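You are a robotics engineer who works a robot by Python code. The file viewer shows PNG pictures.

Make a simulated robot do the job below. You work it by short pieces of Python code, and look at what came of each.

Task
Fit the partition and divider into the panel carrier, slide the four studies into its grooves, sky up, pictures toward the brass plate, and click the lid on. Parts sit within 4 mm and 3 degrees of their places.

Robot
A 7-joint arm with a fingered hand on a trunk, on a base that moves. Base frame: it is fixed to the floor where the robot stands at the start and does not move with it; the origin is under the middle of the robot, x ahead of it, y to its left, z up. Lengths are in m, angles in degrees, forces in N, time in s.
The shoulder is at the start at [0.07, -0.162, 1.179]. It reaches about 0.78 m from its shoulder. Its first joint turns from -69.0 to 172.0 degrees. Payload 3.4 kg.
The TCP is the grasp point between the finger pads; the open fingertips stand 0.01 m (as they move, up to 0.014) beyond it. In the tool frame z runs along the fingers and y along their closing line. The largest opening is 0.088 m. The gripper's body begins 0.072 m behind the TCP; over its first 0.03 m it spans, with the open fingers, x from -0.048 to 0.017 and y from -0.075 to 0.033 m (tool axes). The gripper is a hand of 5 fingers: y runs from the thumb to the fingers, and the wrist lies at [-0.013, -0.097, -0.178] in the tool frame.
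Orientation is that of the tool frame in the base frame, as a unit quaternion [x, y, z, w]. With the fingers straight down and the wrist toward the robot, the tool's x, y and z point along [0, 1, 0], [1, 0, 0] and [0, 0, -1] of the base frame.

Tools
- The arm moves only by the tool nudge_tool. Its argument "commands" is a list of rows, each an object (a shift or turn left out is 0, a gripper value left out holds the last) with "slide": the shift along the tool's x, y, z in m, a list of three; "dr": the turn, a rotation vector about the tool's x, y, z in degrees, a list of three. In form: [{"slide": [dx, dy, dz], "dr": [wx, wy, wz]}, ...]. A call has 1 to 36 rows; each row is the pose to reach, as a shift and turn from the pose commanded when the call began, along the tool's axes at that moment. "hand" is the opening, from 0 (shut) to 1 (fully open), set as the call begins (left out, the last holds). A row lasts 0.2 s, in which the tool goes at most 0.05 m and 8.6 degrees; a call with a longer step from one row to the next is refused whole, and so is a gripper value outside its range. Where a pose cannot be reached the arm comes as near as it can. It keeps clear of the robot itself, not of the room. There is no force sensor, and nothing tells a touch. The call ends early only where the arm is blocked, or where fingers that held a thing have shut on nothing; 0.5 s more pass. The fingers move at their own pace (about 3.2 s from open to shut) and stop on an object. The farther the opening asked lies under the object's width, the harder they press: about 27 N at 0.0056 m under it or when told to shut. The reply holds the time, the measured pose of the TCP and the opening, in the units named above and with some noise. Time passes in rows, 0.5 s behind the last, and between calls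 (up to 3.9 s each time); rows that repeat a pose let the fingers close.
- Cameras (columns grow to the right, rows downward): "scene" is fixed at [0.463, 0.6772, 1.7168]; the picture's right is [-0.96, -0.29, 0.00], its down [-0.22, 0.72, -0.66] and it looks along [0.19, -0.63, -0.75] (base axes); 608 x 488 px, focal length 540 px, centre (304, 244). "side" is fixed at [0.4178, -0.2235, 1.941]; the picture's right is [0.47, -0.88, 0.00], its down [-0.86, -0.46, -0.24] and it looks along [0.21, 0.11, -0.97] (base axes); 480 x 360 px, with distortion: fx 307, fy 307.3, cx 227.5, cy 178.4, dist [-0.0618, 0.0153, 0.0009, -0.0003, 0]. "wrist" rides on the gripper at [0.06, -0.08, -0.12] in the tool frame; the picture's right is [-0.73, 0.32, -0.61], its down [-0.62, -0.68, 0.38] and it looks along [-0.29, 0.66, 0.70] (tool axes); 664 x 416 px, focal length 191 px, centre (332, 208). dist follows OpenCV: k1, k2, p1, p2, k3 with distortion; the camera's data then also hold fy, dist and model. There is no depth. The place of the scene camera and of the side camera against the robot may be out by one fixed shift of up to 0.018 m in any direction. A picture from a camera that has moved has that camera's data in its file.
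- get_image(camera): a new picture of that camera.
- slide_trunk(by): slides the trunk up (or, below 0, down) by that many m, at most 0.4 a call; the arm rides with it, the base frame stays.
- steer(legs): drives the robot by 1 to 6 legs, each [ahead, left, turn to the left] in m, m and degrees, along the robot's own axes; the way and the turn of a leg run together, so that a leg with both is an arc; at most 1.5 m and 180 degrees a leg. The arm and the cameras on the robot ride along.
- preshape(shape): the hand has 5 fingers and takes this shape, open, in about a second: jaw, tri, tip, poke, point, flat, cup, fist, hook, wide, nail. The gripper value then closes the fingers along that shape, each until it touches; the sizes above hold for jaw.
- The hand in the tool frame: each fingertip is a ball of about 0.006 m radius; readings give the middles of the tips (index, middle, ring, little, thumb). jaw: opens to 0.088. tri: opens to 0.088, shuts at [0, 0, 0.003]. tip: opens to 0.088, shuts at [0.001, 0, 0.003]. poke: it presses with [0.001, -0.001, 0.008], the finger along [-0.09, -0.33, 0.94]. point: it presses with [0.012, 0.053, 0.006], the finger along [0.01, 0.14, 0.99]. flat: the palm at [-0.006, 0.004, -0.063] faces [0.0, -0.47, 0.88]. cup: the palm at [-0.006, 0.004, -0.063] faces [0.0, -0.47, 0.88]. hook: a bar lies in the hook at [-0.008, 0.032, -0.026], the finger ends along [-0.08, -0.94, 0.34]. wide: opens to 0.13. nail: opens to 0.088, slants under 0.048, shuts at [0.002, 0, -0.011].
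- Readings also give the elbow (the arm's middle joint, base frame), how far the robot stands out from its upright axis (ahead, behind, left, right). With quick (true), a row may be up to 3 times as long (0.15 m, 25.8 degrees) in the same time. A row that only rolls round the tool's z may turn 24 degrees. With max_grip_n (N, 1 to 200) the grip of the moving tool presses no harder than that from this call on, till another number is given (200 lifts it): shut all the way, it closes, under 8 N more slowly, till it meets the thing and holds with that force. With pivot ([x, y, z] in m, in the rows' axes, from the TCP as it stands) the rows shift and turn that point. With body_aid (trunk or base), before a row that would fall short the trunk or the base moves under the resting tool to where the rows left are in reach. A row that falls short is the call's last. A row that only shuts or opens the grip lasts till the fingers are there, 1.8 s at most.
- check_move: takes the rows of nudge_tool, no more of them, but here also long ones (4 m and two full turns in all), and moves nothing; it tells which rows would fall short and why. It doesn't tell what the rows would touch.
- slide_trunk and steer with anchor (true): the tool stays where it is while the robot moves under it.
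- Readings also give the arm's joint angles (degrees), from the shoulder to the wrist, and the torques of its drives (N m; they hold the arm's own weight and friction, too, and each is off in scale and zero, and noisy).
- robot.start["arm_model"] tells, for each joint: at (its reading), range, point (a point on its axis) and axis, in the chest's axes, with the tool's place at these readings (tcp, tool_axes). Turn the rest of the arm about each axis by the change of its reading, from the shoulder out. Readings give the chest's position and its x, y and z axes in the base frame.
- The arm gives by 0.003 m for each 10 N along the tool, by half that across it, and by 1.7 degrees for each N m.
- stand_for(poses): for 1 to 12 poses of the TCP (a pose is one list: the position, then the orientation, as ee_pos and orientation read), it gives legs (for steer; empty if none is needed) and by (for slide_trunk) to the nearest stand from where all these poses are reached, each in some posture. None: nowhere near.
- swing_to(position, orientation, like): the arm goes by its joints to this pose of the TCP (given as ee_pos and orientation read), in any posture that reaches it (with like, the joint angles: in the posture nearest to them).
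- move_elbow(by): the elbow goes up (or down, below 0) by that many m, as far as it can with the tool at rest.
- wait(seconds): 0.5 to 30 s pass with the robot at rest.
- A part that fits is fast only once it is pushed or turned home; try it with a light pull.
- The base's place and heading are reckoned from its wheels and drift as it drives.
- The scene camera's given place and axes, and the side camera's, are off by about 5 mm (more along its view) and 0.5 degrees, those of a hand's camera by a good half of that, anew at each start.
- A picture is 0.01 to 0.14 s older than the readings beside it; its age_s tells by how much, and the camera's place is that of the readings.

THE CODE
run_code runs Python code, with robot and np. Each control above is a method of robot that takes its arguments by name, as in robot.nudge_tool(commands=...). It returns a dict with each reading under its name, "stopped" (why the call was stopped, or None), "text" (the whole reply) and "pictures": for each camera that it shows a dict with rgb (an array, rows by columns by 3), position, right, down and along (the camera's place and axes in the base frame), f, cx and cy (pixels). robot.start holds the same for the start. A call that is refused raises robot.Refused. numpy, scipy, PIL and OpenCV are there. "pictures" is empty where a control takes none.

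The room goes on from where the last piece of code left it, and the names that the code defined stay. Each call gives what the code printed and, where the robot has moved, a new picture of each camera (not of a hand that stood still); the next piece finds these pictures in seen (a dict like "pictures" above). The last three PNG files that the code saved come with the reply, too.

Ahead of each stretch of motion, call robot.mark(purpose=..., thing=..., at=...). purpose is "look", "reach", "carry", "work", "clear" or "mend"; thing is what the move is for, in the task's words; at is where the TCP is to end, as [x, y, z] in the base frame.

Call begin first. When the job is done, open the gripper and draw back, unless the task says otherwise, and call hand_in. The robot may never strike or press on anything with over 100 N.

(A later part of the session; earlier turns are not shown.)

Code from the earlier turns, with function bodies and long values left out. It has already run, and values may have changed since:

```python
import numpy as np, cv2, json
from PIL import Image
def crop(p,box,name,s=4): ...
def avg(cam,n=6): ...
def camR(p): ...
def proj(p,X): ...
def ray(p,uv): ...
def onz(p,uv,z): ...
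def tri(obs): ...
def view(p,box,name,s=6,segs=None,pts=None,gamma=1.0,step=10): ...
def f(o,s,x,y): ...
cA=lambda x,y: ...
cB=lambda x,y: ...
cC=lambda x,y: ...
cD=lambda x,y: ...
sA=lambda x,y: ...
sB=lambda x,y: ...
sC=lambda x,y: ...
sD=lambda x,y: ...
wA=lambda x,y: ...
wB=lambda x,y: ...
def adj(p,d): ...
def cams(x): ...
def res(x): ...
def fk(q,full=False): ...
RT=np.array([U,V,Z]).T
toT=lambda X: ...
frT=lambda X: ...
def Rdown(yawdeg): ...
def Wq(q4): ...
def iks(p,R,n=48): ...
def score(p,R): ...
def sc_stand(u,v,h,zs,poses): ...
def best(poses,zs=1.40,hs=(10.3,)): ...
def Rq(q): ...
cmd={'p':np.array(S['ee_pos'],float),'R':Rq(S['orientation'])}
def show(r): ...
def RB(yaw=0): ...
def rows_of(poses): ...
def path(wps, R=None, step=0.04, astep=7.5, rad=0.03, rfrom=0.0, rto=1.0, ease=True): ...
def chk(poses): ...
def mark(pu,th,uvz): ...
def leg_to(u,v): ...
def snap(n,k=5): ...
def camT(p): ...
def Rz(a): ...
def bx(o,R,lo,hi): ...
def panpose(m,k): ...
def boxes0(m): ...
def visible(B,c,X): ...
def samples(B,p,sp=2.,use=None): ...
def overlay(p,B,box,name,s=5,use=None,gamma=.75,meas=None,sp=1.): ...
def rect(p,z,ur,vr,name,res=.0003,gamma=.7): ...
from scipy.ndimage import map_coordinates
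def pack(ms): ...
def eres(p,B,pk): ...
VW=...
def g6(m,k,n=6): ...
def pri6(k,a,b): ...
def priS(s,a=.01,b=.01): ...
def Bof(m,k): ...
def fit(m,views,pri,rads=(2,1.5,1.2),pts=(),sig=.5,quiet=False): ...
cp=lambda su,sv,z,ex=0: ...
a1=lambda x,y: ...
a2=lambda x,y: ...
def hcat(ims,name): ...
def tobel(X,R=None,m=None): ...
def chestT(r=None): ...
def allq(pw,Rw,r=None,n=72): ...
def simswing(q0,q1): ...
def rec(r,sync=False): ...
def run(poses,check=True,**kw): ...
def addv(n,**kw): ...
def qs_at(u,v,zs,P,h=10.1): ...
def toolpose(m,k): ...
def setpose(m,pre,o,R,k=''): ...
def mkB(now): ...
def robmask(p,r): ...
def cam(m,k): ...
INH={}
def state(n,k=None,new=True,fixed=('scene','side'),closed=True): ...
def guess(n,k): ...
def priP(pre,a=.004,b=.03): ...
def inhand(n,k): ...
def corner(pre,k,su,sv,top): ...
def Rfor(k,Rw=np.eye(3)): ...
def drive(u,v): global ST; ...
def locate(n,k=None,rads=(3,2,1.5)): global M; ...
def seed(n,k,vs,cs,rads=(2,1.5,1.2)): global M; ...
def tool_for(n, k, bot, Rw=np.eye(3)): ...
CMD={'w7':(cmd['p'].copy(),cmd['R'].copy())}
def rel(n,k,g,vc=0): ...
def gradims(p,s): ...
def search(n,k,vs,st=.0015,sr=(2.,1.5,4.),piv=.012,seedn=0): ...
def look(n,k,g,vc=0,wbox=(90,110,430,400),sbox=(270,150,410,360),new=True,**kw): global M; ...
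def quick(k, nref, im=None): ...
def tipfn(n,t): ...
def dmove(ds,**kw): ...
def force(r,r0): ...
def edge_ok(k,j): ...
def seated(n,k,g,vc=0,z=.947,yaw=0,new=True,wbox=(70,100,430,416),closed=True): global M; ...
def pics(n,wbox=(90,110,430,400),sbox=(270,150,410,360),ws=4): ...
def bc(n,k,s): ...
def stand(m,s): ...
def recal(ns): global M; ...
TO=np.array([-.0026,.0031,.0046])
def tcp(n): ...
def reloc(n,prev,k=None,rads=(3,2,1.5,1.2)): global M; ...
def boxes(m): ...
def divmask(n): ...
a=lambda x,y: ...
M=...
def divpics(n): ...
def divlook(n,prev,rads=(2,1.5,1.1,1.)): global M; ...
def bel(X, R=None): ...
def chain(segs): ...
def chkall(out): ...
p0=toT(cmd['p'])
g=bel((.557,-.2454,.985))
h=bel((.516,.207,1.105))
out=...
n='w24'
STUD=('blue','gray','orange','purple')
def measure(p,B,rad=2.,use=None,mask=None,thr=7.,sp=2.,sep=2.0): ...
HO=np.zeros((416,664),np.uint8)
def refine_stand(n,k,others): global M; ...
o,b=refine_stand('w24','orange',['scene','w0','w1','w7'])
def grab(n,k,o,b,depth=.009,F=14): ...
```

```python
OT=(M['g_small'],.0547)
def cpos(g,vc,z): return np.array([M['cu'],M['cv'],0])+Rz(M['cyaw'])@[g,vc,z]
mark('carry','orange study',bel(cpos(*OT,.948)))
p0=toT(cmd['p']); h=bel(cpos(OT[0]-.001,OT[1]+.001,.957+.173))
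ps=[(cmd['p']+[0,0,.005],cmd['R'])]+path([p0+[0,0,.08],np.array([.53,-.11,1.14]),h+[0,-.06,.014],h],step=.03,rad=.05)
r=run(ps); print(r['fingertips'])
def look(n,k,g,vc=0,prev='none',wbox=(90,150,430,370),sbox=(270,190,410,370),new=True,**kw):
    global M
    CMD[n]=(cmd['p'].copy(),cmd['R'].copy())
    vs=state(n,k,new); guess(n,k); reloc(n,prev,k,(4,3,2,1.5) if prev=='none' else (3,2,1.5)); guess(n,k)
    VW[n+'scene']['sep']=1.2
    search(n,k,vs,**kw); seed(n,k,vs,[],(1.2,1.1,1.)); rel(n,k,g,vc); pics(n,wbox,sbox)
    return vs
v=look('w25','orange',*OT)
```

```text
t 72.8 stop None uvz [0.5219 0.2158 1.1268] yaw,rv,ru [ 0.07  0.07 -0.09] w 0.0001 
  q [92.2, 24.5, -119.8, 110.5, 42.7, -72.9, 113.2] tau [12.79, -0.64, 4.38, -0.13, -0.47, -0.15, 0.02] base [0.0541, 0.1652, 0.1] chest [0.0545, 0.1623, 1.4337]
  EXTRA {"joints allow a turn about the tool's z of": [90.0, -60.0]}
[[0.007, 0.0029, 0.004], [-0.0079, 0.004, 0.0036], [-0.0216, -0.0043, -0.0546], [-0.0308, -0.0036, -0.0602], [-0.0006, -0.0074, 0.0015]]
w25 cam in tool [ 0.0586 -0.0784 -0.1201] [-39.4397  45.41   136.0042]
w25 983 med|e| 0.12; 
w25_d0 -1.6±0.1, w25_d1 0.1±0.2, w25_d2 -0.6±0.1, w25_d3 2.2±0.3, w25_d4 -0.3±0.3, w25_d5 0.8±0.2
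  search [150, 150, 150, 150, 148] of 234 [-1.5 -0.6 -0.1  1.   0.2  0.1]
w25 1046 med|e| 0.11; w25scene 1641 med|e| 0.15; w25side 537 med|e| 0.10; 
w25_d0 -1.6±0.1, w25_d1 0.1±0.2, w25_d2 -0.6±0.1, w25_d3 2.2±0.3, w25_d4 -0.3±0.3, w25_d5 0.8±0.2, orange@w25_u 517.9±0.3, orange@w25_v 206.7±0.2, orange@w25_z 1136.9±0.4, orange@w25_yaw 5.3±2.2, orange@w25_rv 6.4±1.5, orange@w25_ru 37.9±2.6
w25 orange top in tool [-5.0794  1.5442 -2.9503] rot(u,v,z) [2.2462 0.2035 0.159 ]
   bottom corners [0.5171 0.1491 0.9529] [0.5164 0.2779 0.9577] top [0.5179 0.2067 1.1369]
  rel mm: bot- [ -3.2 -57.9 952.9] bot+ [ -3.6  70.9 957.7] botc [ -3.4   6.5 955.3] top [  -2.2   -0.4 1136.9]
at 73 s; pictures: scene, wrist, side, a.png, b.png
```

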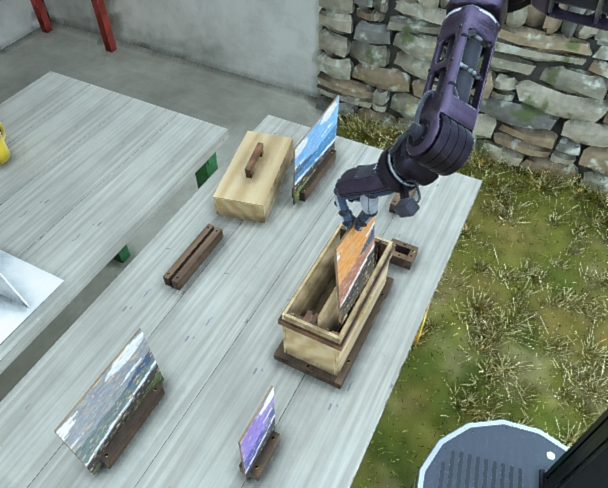

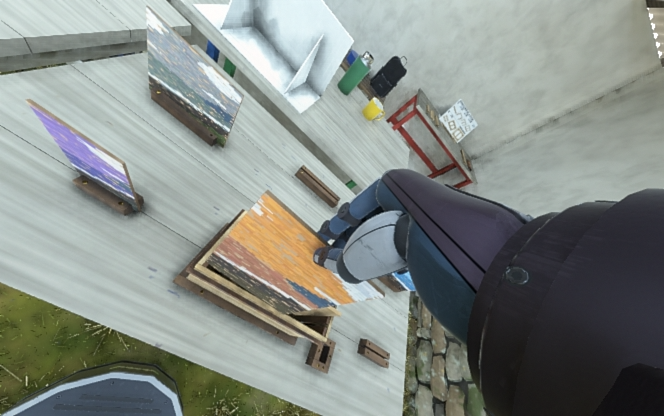

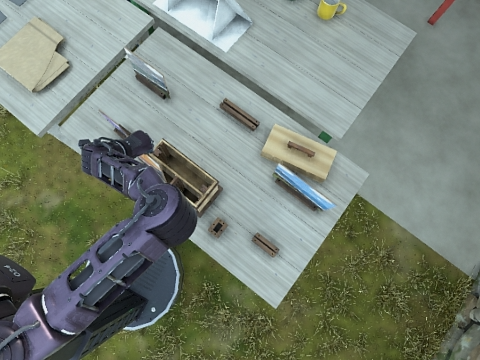

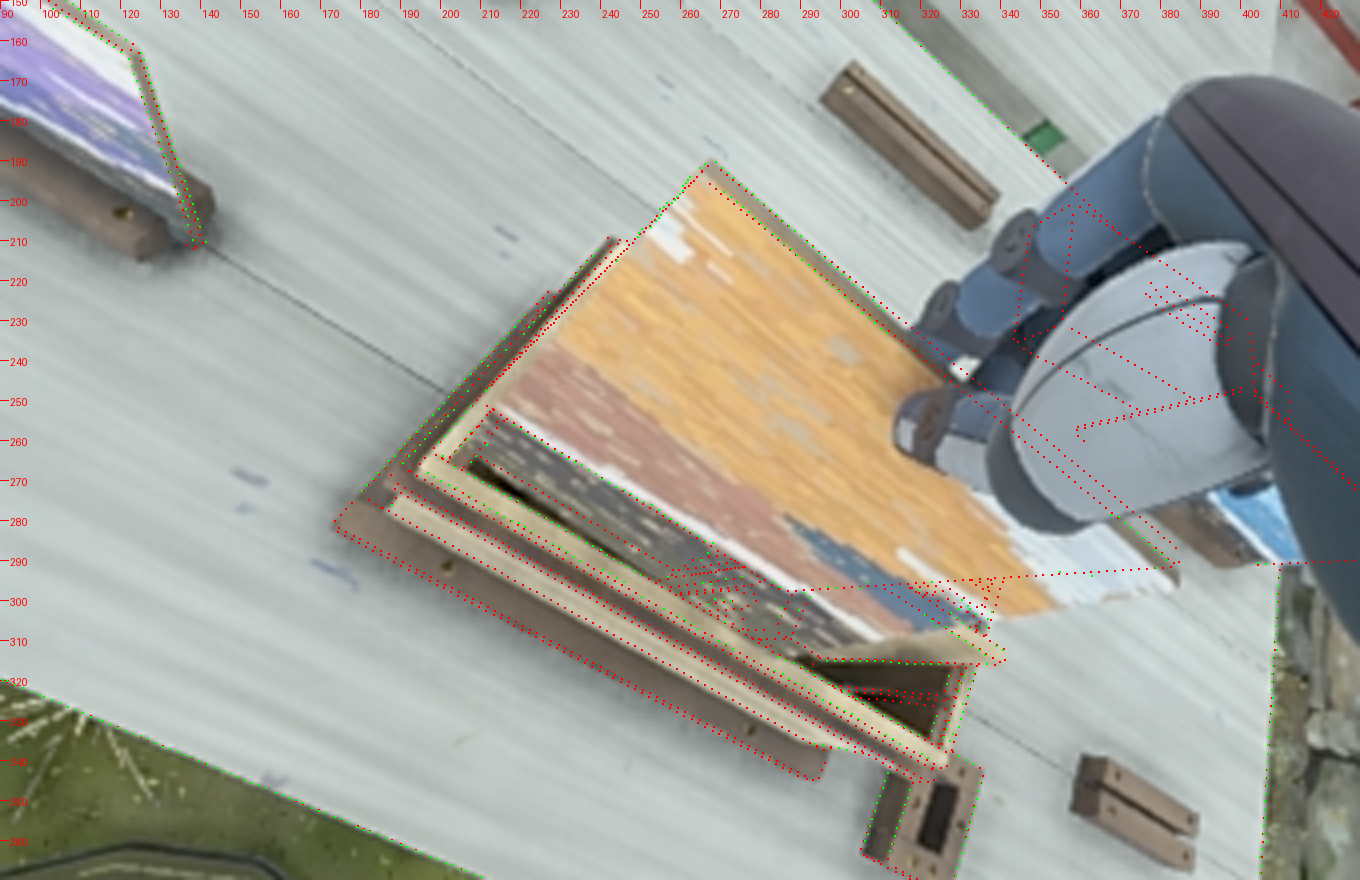

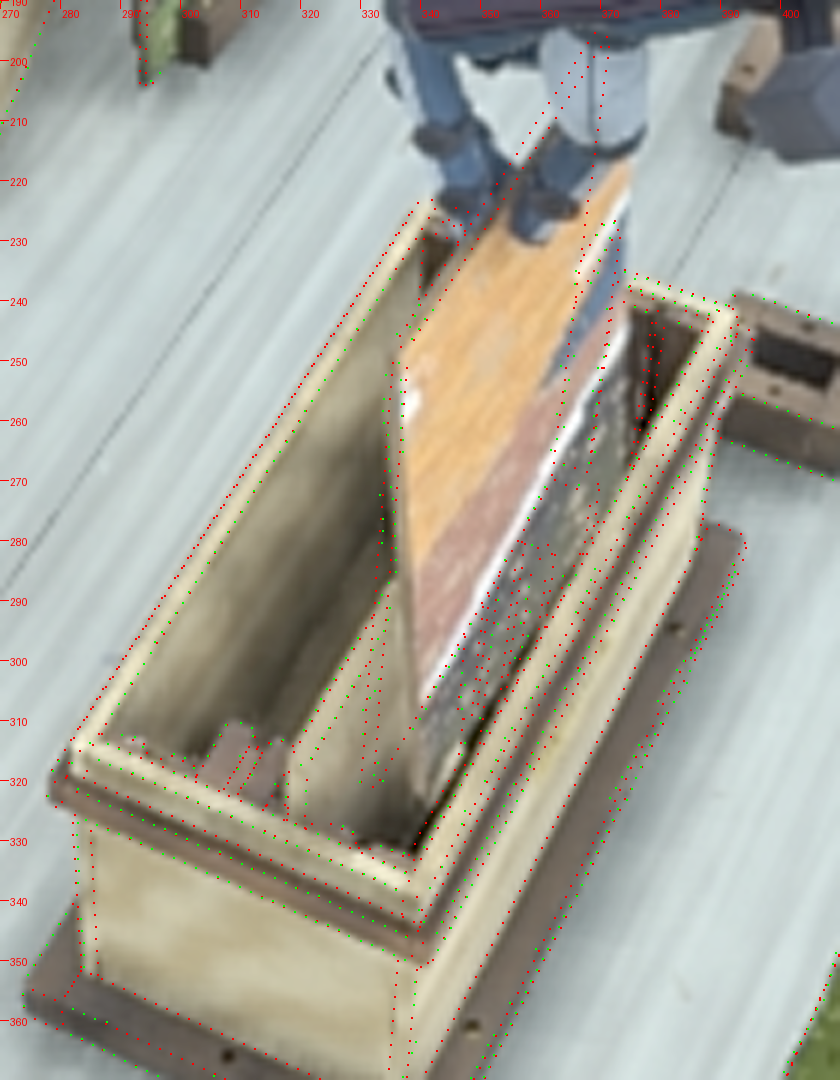

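```python
a=lambda x,y:f((90,150),4,x,y); b=lambda x,y:f((270,190),6,x,y)
seed('w25','orange',v,[('',(1,1,1),a(711,161)),('',(-1,-1,1),a(1178,590)),('',(-1,1,0),a(468,458)),('',(-1,-1,0),a(805,655)),('scene',(-1,1,1),b(403,356)),('scene',(-1,1,0),b(425,800))],rads=(1.5,1.2,1.)); rel('w25','orange',*OT)
pics('w25',(170,175,400,345),(310,200,400,345),6)
print(toT(cmd['p']))
```

```text
w25 1082 med|e| 0.10; w25scene 1620 med|e| 0.14; w25side 537 med|e| 0.10; 
w25_d0 -1.6±0.1, w25_d1 0.1±0.2, w25_d2 -0.7±0.1, w25_d3 2.3±0.3, w25_d4 -0.5±0.3, w25_d5 0.8±0.2, orange@w25_u 516.2±0.2, orange@w25_v 207.1±0.2, orange@w25_z 1136.9±0.3, orange@w25_yaw -57.0±1.3, orange@w25_rv 95.1±1.0, orange@w25_ru 7.0±1.5
w25 orange top in tool [-4.6198 -0.0972 -2.9333] rot(u,v,z) [ 0.3277  5.3111 -3.4043]
   bottom corners [0.4953 0.144  0.9558] [0.5026 0.2727 0.956 ] top [0.5162 0.2071 1.1369]
  rel mm: bot- [-25.  -63.  955.8] bot+ [-17.4  65.6 956. ] botc [-21.2   1.3 955.9] top [  -3.9    0.  1136.9]
[0.5203 0.2146 1.1268]
at 73 s; pictures: a.png, b.png
```

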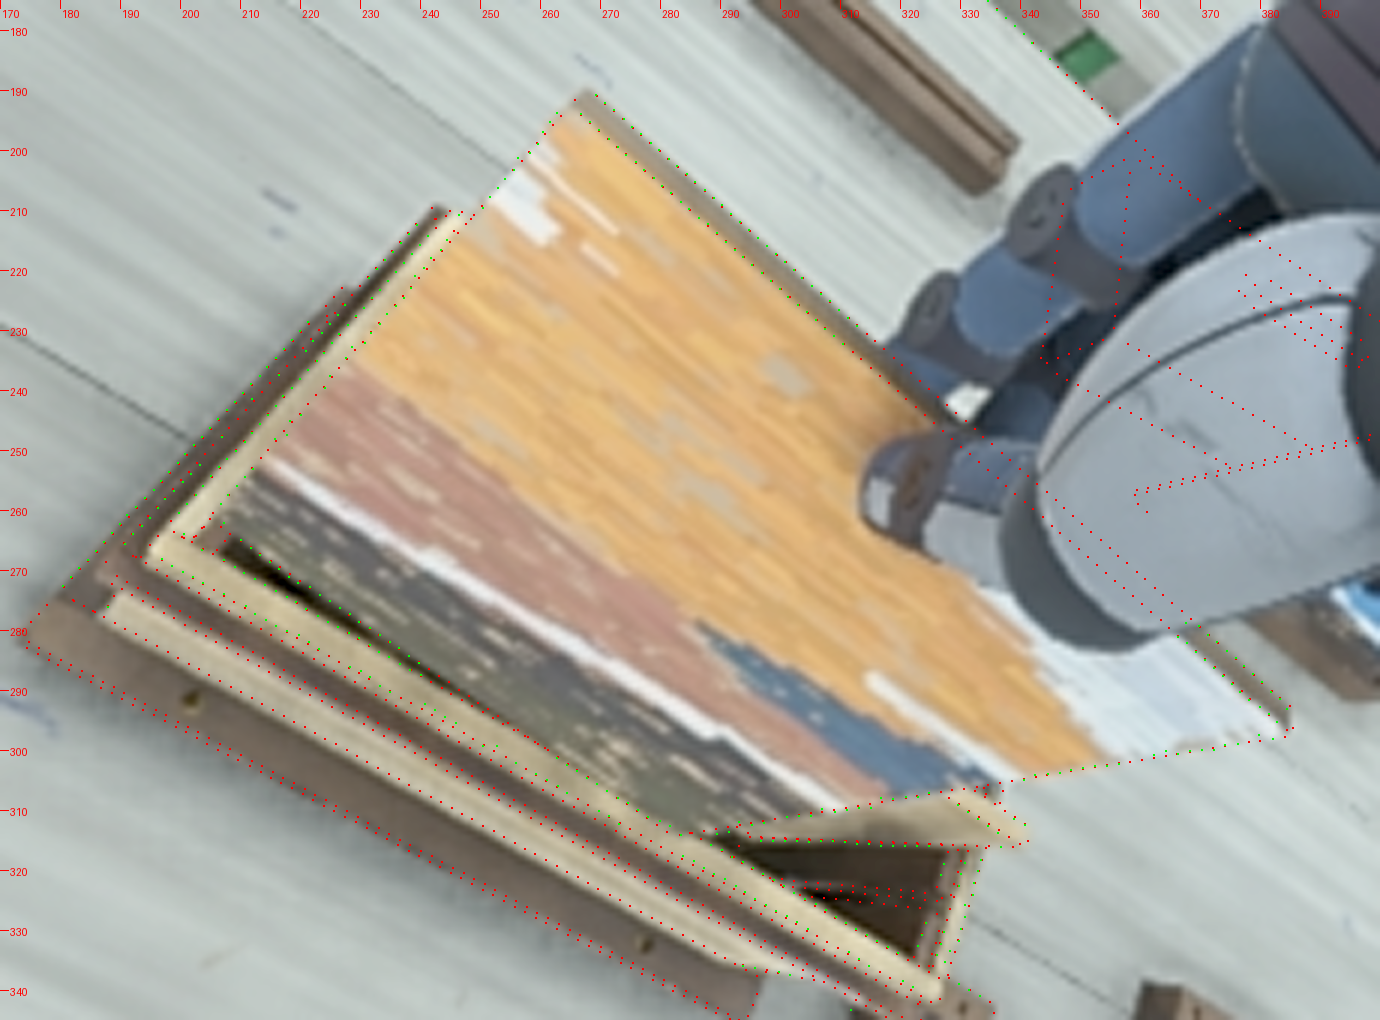

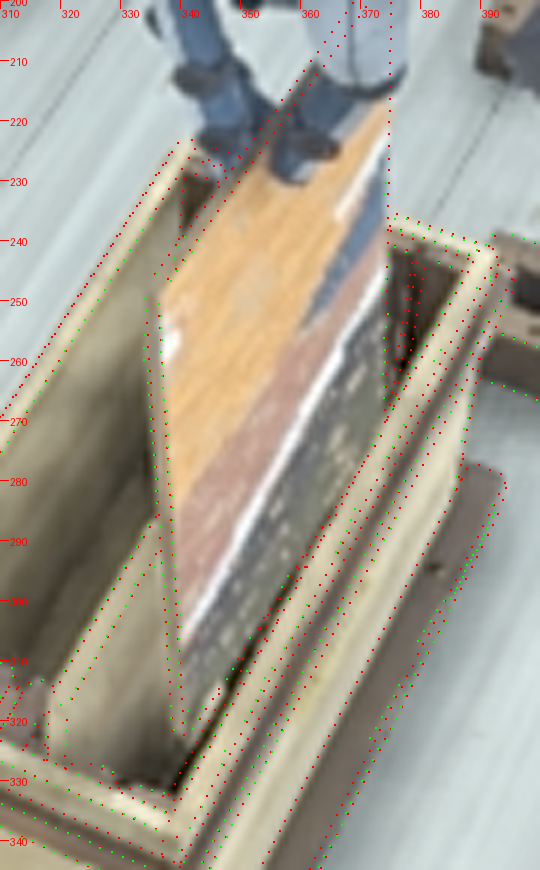

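```python
for n in('w24scene','w24side'): VW[n]['use']=lambda b:b.startswith(('div','part')); VW[n]['sep']=1.3
M=fit(M,['w24scene','w24side'],{'div@w23_u':(None,.0006),'div@w23_v':(None,.0006),'div@w23_z':(None,.001),'part@w17_u':(None,.0005)},rads=(1.2,1.))
p1,R=tool_for('w25','orange',(OT[0],OT[1]+.003,.953))
p2,R=tool_for('w25','orange',(OT[0],OT[1]+.0012,M['zr']+.004))
r=run(path([toT(p1)],R,astep=2.2,ease=False)+[(p1+(p2-p1)*t,R) for t in(.3,.65,.9,1)]); print(r['fingertips'])
v=look('w26','orange',*OT,prev='w25',st=.0006,sr=(1,1.2,2)); pics('w26',(170,175,400,345),(300,200,400,355),6)
```

```text
w24scene 161 med|e| 0.19; w24side 68 med|e| 0.10; 
div@w23_u 520.9±0.3, div@w23_v 137.8±0.4, div@w23_z 946.6±0.6, part@w17_u 541.2±0.1
t 74.6 stop None uvz [0.5272 0.219  1.0919] yaw,rv,ru [ 3.48 -5.3   0.07] w 0.0001 
  q [86.9, 23.2, -123.2, 108.5, 30.1, -72.3, 117.0] tau [12.42, -0.11, 4.24, 0.69, -0.61, -0.29, 0.05] base [0.0541, 0.1652, 0.1] chest [0.056, 0.1619, 1.4345]
  EXTRA {"joints allow a turn about the tool's z of": [100.0, -180.0]}
[[0.007, 0.0029, 0.004], [-0.0079, 0.004, 0.0036], [-0.0216, -0.0043, -0.0546], [-0.0308, -0.0036, -0.0602], [-0.0001, -0.0077, 0.0019]]
w26 cam in tool [ 0.0586 -0.0803 -0.1201] [-39.2599  45.6032 136.2489]
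w26 1123 med|e| 0.20; 
w26_d0 -0.5±0.1, w26_d1 -0.5±0.2, w26_d2 0.4±0.1, w26_d3 -0.0±0.3, w26_d4 1.1±0.3, w26_d5 0.1±0.2
  search [147, 147, 147, 147, 143] of 249 [ 0.3  1.2 -0.2  1.8 -0.   2.2]
w26 1299 med|e| 0.19; w26scene 1584 med|e| 0.13; w26side 541 med|e| 0.10; 
w26_d0 -0.5±0.1, w26_d1 -0.4±0.2, w26_d2 0.4±0.1, w26_d3 -0.1±0.3, w26_d4 1.1±0.3, w26_d5 0.2±0.2, orange@w26_u 520.6±0.2, orange@w26_v 210.0±0.2, orange@w26_z 1102.8±0.2, orange@w26_yaw 80.7±1.4, orange@w26_rv 2.9±1.0, orange@w26_ru 44.6±2.2
w26 orange top in tool [-4.3056 -0.0723 -3.0321] rot(u,v,z) [2.7194 5.2046 1.1242]
   bottom corners [0.5253 0.1539 0.9183] [0.5149 0.2823 0.9241] top [0.5206 0.21   1.1028]
  rel mm: bot- [  5.  -53.2 918.3] bot+ [ -5.1  75.2 924.1] botc [ -0.   11.  921.2] top [   0.5    2.9 1102.8]
at 75 s; pictures: scene, wrist, side, a.png, b.png
```

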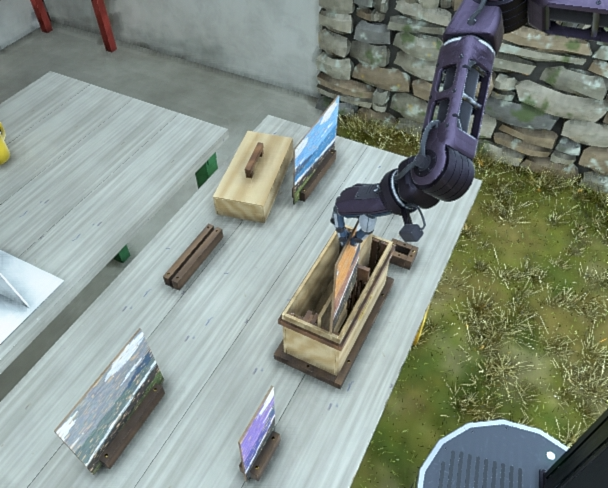

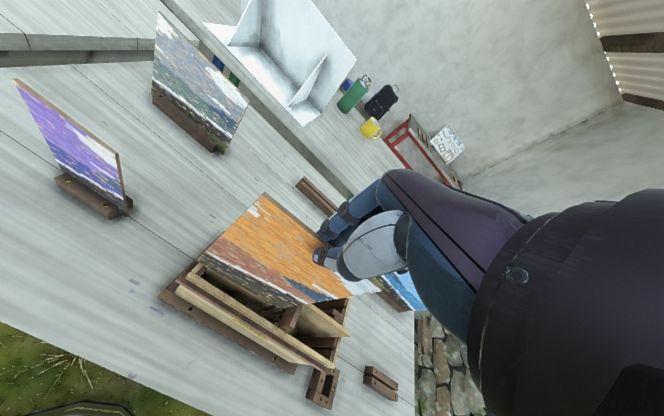

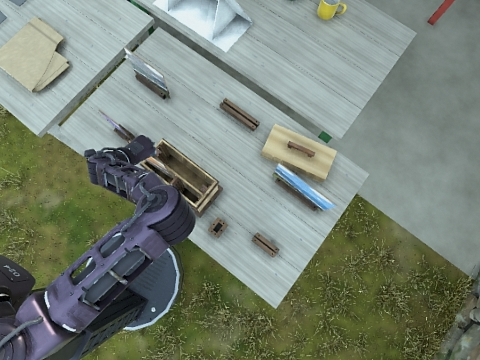

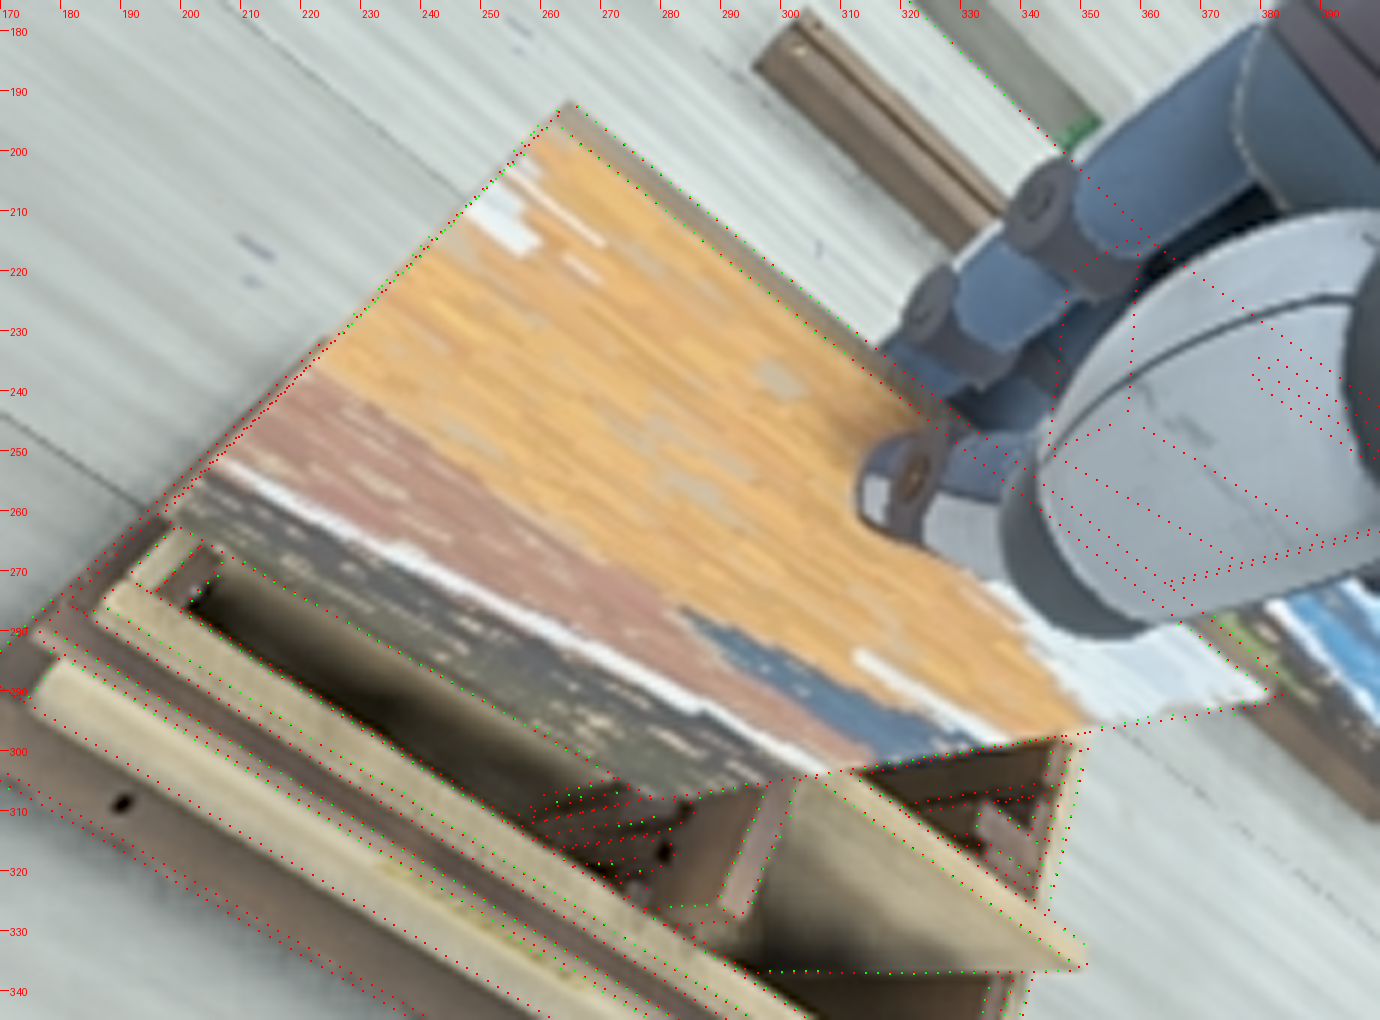

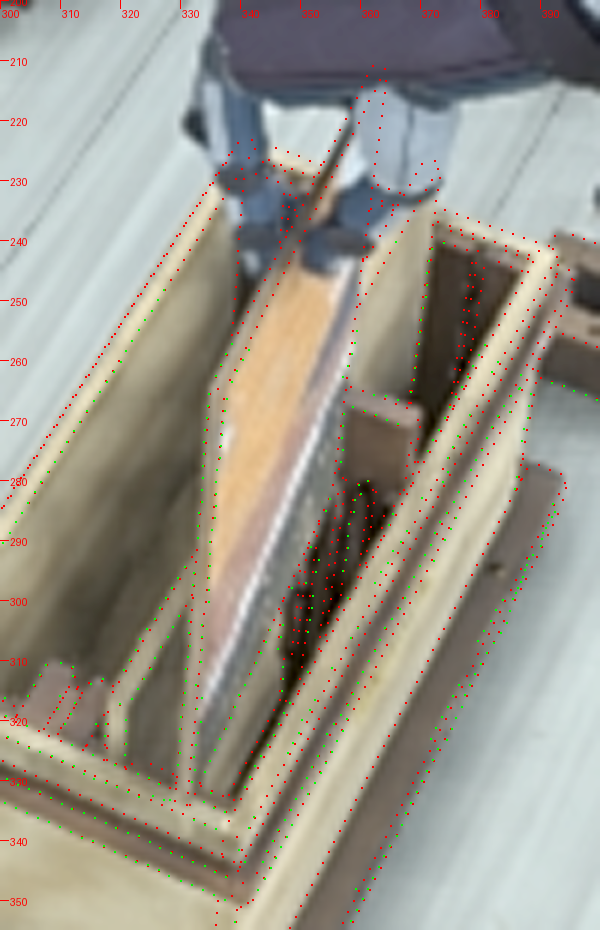

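```python
OT=(M['g_small']+.0003,.0549); ORw=Rz(.004)
p,R=tool_for('w26','orange',(OT[0],OT[1],M['zr']+.003),ORw)
r=run(path([toT(p)],R,astep=1.1)); print(r['fingertips'])
v=look('w27','orange',*OT,prev='w26',st=.0006,sr=(1,1.2,2)); pics('w27',(170,175,400,345),(300,200,400,355),6)
```

```text
t 76.0 stop None uvz [0.5255 0.2153 1.0888] yaw,rv,ru [-0.71 -5.03 -2.75] w 0.0001 
  q [86.2, 21.0, -122.5, 106.9, 33.4, -76.9, 117.7] tau [12.52, -0.7, 4.39, 0.06, -0.48, -0.27, 0.0] base [0.0541, 0.1652, 0.1] chest [0.056, 0.1621, 1.4345]
  EXTRA {"joints allow a turn about the tool's z of": [90.0, -70.0]}
[[0.007, 0.0029, 0.004], [-0.0079, 0.004, 0.0036], [-0.0216, -0.0043, -0.0546], [-0.0308, -0.0036, -0.0602], [-0.0001, -0.0077, 0.0019]]
w27 cam in tool [ 0.0593 -0.0792 -0.1203] [-39.4411  45.6866 136.0191]
w27 1107 med|e| 0.17; 
w27_d0 -1.1±0.1, w27_d1 -0.8±0.1, w27_d2 0.3±0.1, w27_d3 2.2±0.2, w27_d4 -0.7±0.3, w27_d5 2.2±0.2
  search [177, 176, 176, 176, 176] of 275 [ 0.3  0.1 -0.2  0.7  0.6  0.2]
w27 1268 med|e| 0.11; w27scene 1539 med|e| 0.15; w27side 545 med|e| 0.10; 
w27_d0 -1.2±0.1, w27_d1 -0.8±0.1, w27_d2 0.3±0.1, w27_d3 2.1±0.2, w27_d4 -0.8±0.3, w27_d5 2.2±0.2, orange@w27_u 520.5±0.2, orange@w27_v 207.0±0.1, orange@w27_z 1099.4±0.2, orange@w27_yaw 10.7±1.4, orange@w27_rv 10.3±1.1, orange@w27_ru 13.9±1.5
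w27 orange top in tool [-4.3517  0.611  -1.8865] rot(u,v,z) [3.4485 5.7663 1.0513]
   bottom corners [0.5193 0.1451 0.9168] [0.5179 0.274  0.9186] top [0.5205 0.207  1.0994]
  rel mm: bot- [ -1.3 -62.2 916.8] bot+ [ -2.4  66.7 918.6] botc [ -1.8   2.2 917.7] top [   0.    -0.3 1099.4]
at 76 s; pictures: scene, wrist, side, a.png, b.png
```

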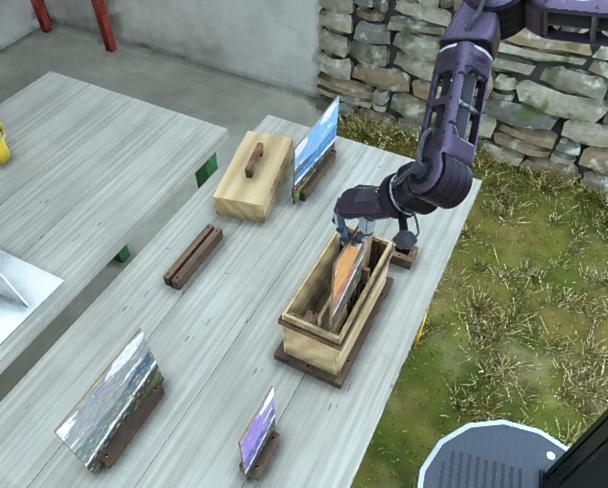

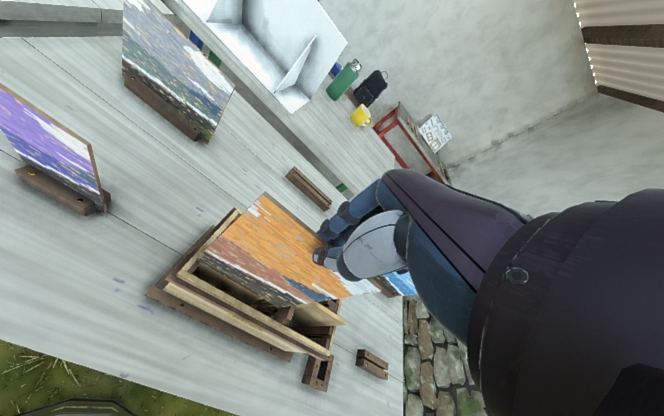

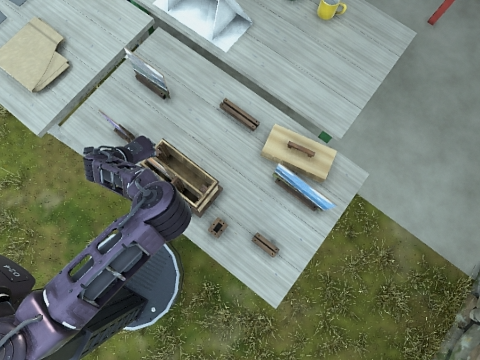

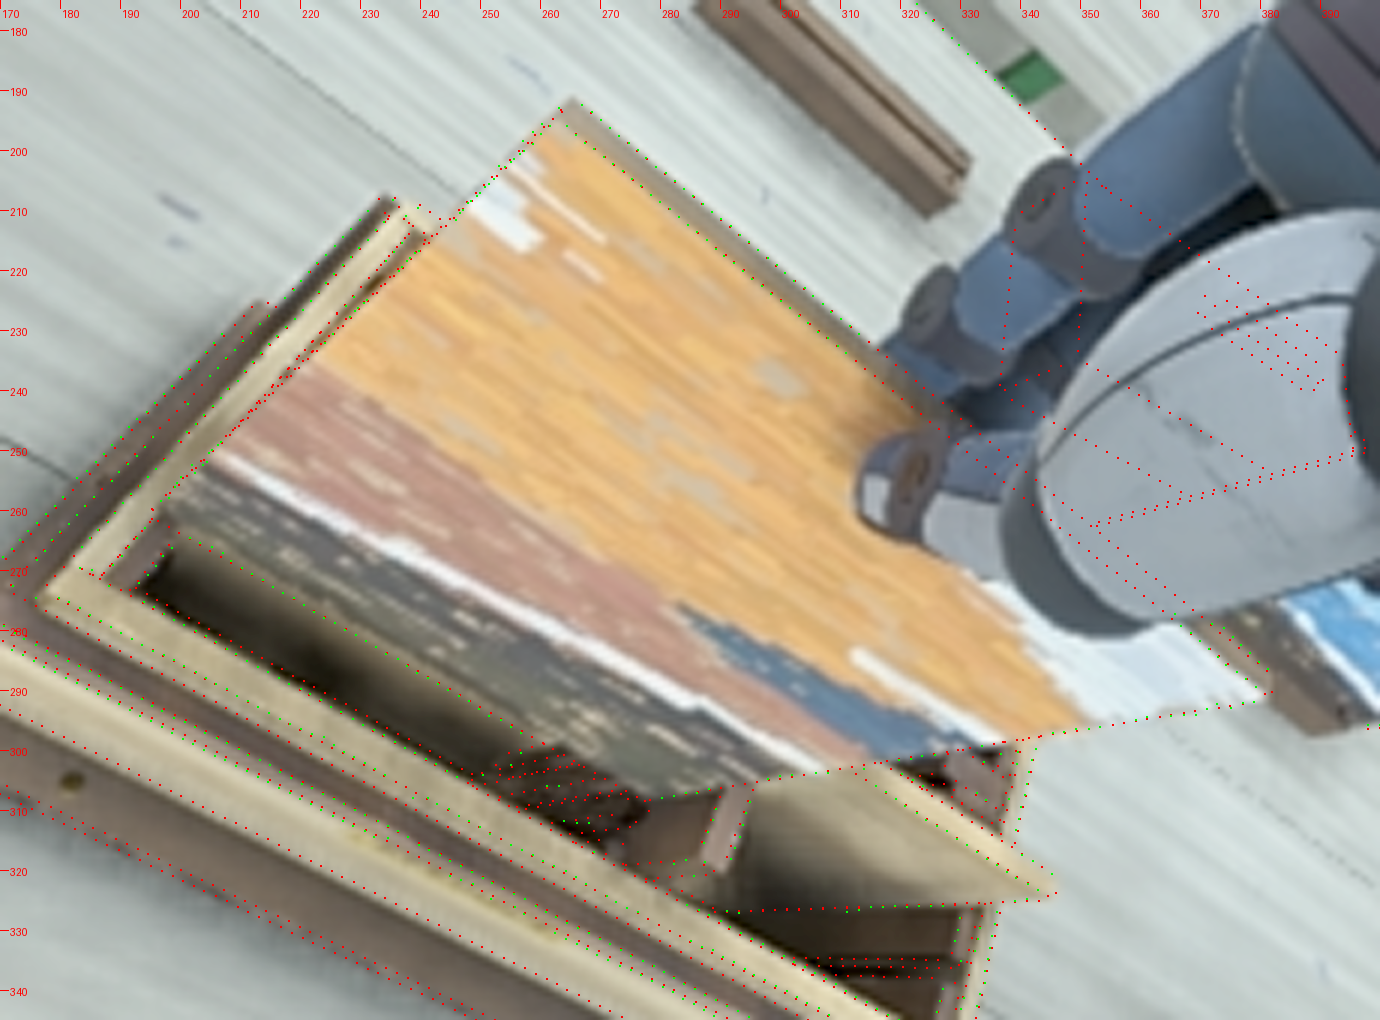

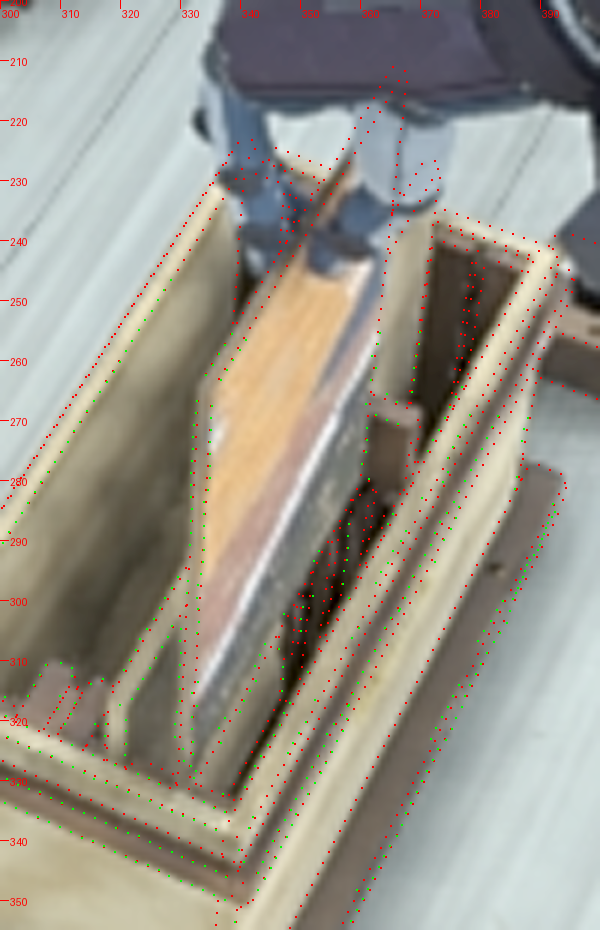

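```python
def joint(k,ns,g,vc,extra={}):
    global M
    pri={k+'_w':(None,.001),k+'_h':(None,.001),k+'_t':(.003,.0003),**extra}; vs=[]
    for n in ns: vs+=[v for v in(n,n+'scene',n+'side') if v in VW]; pri.update(priP(k+'@'+n)); pri.update(pri6(n+'_d',.002,.004))
    M=fit(M,vs,pri,rads=(1.1,1.),quiet=True); print({s:round(M[k+s]*1e3,1) for s in('_w','_h','_t')},{s:round(M[s]*1e3,2) for s in extra})
    for n in ns: inhand(n,k); rel(n,k,g,vc)
joint('orange',['w25','w26','w27'],*OT,extra={'div@w23_u':(None,.0006),'div@w23_v':(None,.0006),'div@w23_z':(None,.001)})
```

```text
{'_w': np.float64(128.4), '_h': np.float64(180.8), '_t': np.float64(3.7)} {'div@w23_u': np.float64(520.76), 'div@w23_v': np.float64(137.32), 'div@w23_z': np.float64(946.86)}
w25 orange top in tool [-4.3805 -0.1549 -3.0243] rot(u,v,z) [ 0.3186  5.3598 -3.447 ]
   bottom corners [0.4951 0.1445 0.9569] [0.5026 0.2727 0.957 ] top [0.5162 0.2073 1.137 ]
  rel mm: bot- [-25.4 -62.8 956.9] bot+ [-17.8  65.4 957. ] botc [-21.6   1.3 956.9] top [  -4.3    0.1 1137. ]
w26 orange top in tool [-3.9814 -0.0177 -2.9837] rot(u,v,z) [2.603  5.2818 1.0601]
   bottom corners [0.525  0.1539 0.9193] [0.5148 0.2818 0.9248] top [0.5207 0.2101 1.1027]
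  rel mm: bot- [  4.5 -53.4 919.3] bot+ [ -5.5  74.6 924.8] botc [ -0.5  10.6 922.1] top [   0.2    2.9 1102.7]
w27 orange top in tool [-4.1043  0.5686 -1.9371] rot(u,v,z) [3.4368 5.8209 1.0203]
   bottom corners [0.519  0.1455 0.9178] [0.5178 0.2739 0.9195] top [0.5204 0.2072 1.0995]
  rel mm: bot- [ -1.5 -61.8 917.8] bot+ [ -2.6  66.7 919.5] botc [ -2.    2.4 918.6] top [  -0.    -0.  1099.5]
at 76 s; pictures: none, as the robot has not moved
```

```python
OT=(M['g_small']+.0003,.0547)
p,R=tool_for('w27','orange',(OT[0],OT[1],.9182),ORw)
r=run(path([toT(p)],R,astep=.6,ease=False)); print(r['fingertips'])
v=look('w28','orange',*OT,prev='w27',st=.0006,sr=(1,1.2,2)); pics('w28',(170,175,400,345),(300,200,400,355),6)
overlay(cam(M,'w28scene'),Bof(M,'w28'),(315,240,375,345),'b.png',12,meas=VW['w28scene']['ms'],use=lambda b:b=='orange')
```

```text
t 76.7 stop None uvz [0.5265 0.2146 1.091 ] yaw,rv,ru [-1.28 -5.67 -3.79] w 0.0001 
  q [86.1, 20.4, -122.6, 106.9, 33.3, -78.4, 118.0] tau [12.74, -0.28, 4.26, 0.18, -0.53, -0.34, -0.02] base [0.0541, 0.1652, 0.1] chest [0.056, 0.1621, 1.4345]
  EXTRA {"joints allow a turn about the tool's z of": [90.0, -70.0]}
[[0.007, 0.0029, 0.004], [-0.0079, 0.004, 0.0036], [-0.0216, -0.0043, -0.0546], [-0.0308, -0.0036, -0.0602], [-0.0001, -0.0077, 0.0019]]
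w28 cam in tool [ 0.0591 -0.0809 -0.1199] [-39.4217  45.6797 136.0232]
w28 1119 med|e| 0.16; 
w28_d0 -0.6±0.1, w28_d1 -1.2±0.1, w28_d2 -0.9±0.1, w28_d3 4.2±0.2, w28_d4 -0.5±0.3, w28_d5 5.7±0.2
  search [186, 186, 186, 185, 185] of 276 [0.  0.  0.  0.4 0.3 0.1]
w28 1257 med|e| 0.11; w28scene 1544 med|e| 0.15; w28side 551 med|e| 0.10; 
w28_d0 -0.6±0.1, w28_d1 -1.1±0.1, w28_d2 -0.9±0.1, w28_d3 4.2±0.2, w28_d4 -0.4±0.3, w28_d5 5.7±0.2, orange@w28_u 520.5±0.2, orange@w28_v 206.5±0.2, orange@w28_z 1099.7±0.2, orange@w28_yaw 3.8±1.4, orange@w28_rv 4.2±1.0, orange@w28_ru 6.2±1.8
w28 orange top in tool [-4.1433  0.6257 -1.7833] rot(u,v,z) [3.8547 6.0591 0.9717]
   bottom corners [0.52   0.1434 0.9184] [0.5195 0.2718 0.9192] top [0.5205 0.2065 1.0997]
  rel mm: bot- [ -0.5 -63.7 918.4] bot+ [ -0.8  64.8 919.2] botc [ -0.7   0.5 918.8] top [   0.1   -0.6 1099.7]
at 77 s; pictures: scene, wrist, side, a.png, b.png
```

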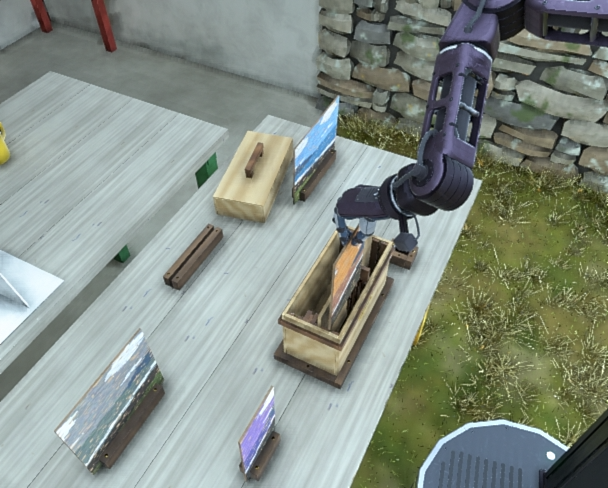

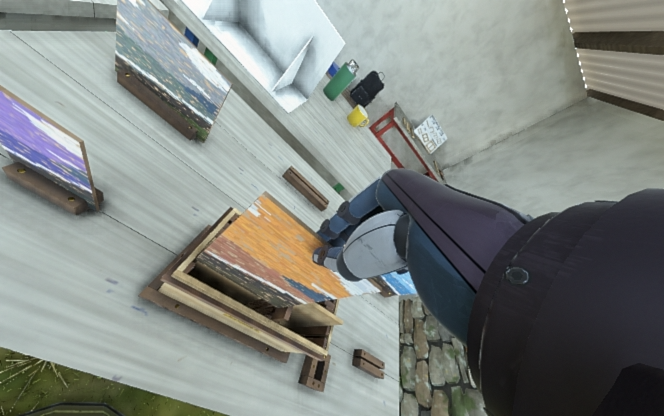

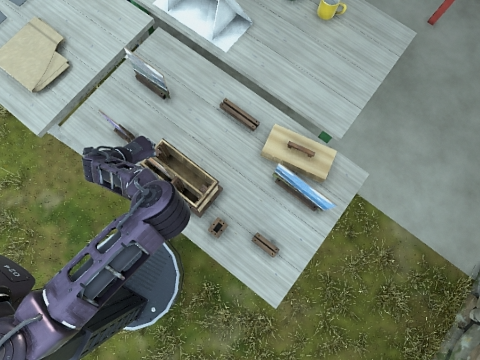

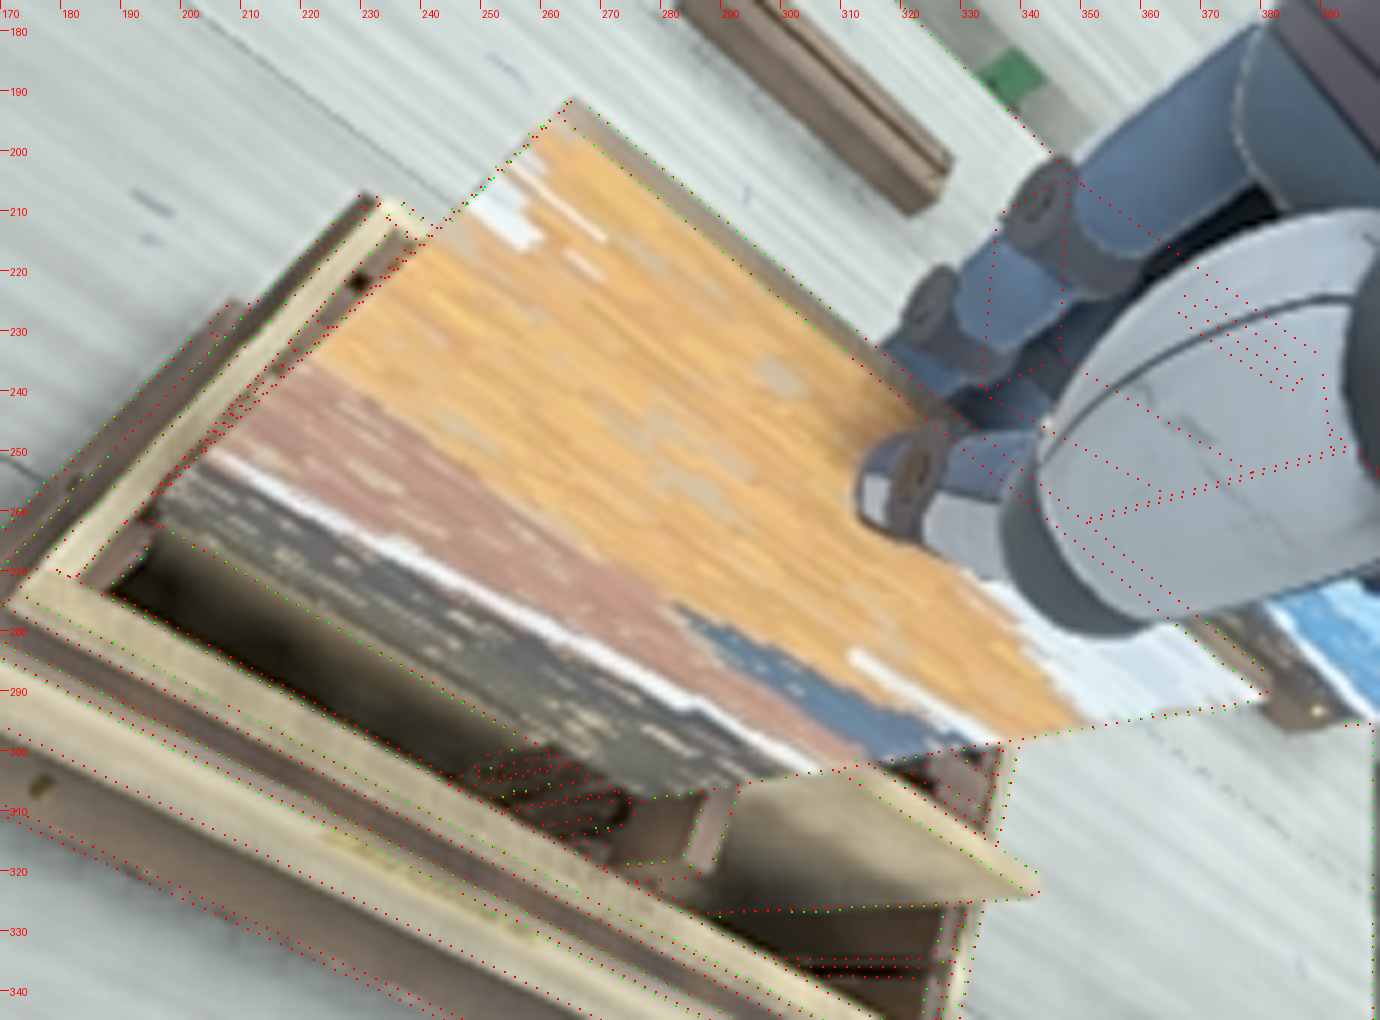

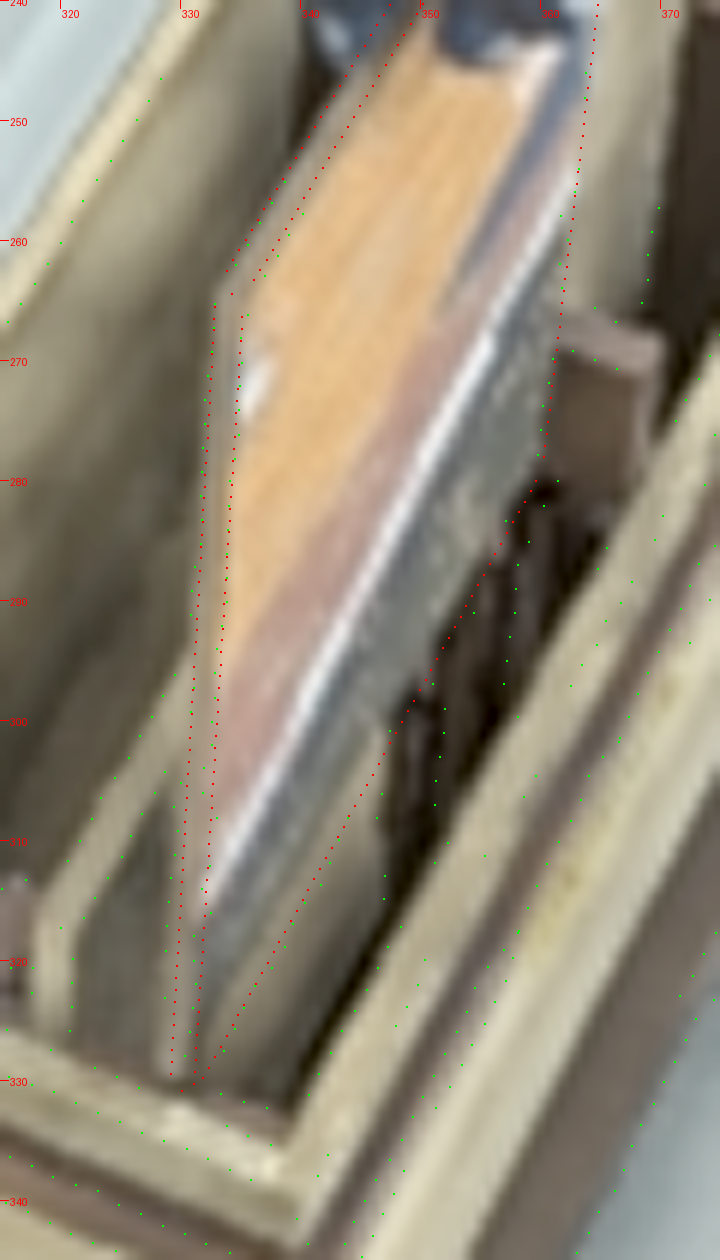

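```python
def strip(v,k,A,Bq,half=7,s=10):
    p=cam(M,v); o,R,h=Bof(M,v)[k]; q=proj(p,[o+R@(h*A),o+R@(h*Bq)]); L=np.linalg.norm(q[1]-q[0]); t=(q[1]-q[0])/L; nn=np.array([-t[1],t[0]])
    X=q[0]+np.linspace(-5,L+5,1100)[None,:,None]*t+np.linspace(-half,half,2*half*s+1)[:,None,None]*nn-.5
    im=cv2.remap(p['rgb'],X[...,0].astype(np.float32),X[...,1].astype(np.float32),cv2.INTER_CUBIC); im=(255*(im/255.)**.7).astype(np.uint8); im[half*s,::8]=(255,0,0); im[-2:]=255
    return im
k='orange'
Image.fromarray(np.vstack([strip('w28',k,(-1,1,-1),(-1,-1,-1)),strip('w25',k,(-1,1,-1),(-1,-1,-1)),strip('w28',k,(-1,-1,-1),(-1,-1,1)),strip('w28scene',k,(-1,1,-1),(-1,-1,-1)),strip('w28scene',k,(0,1,-1),(0,1,1)),strip('w25scene',k,(0,1,-1),(0,1,1)),strip('w28scene',k,(-1,-1,-1),(-1,-1,1))])).save('a.png')
overlay(cam(M,'w28'),Bof(M,'w28'),(130,200,350,400),'b.png',6,meas=VW['w28']['ms'],sp=2.)
```

```text
at 77 s; pictures: a.png, b.png
```

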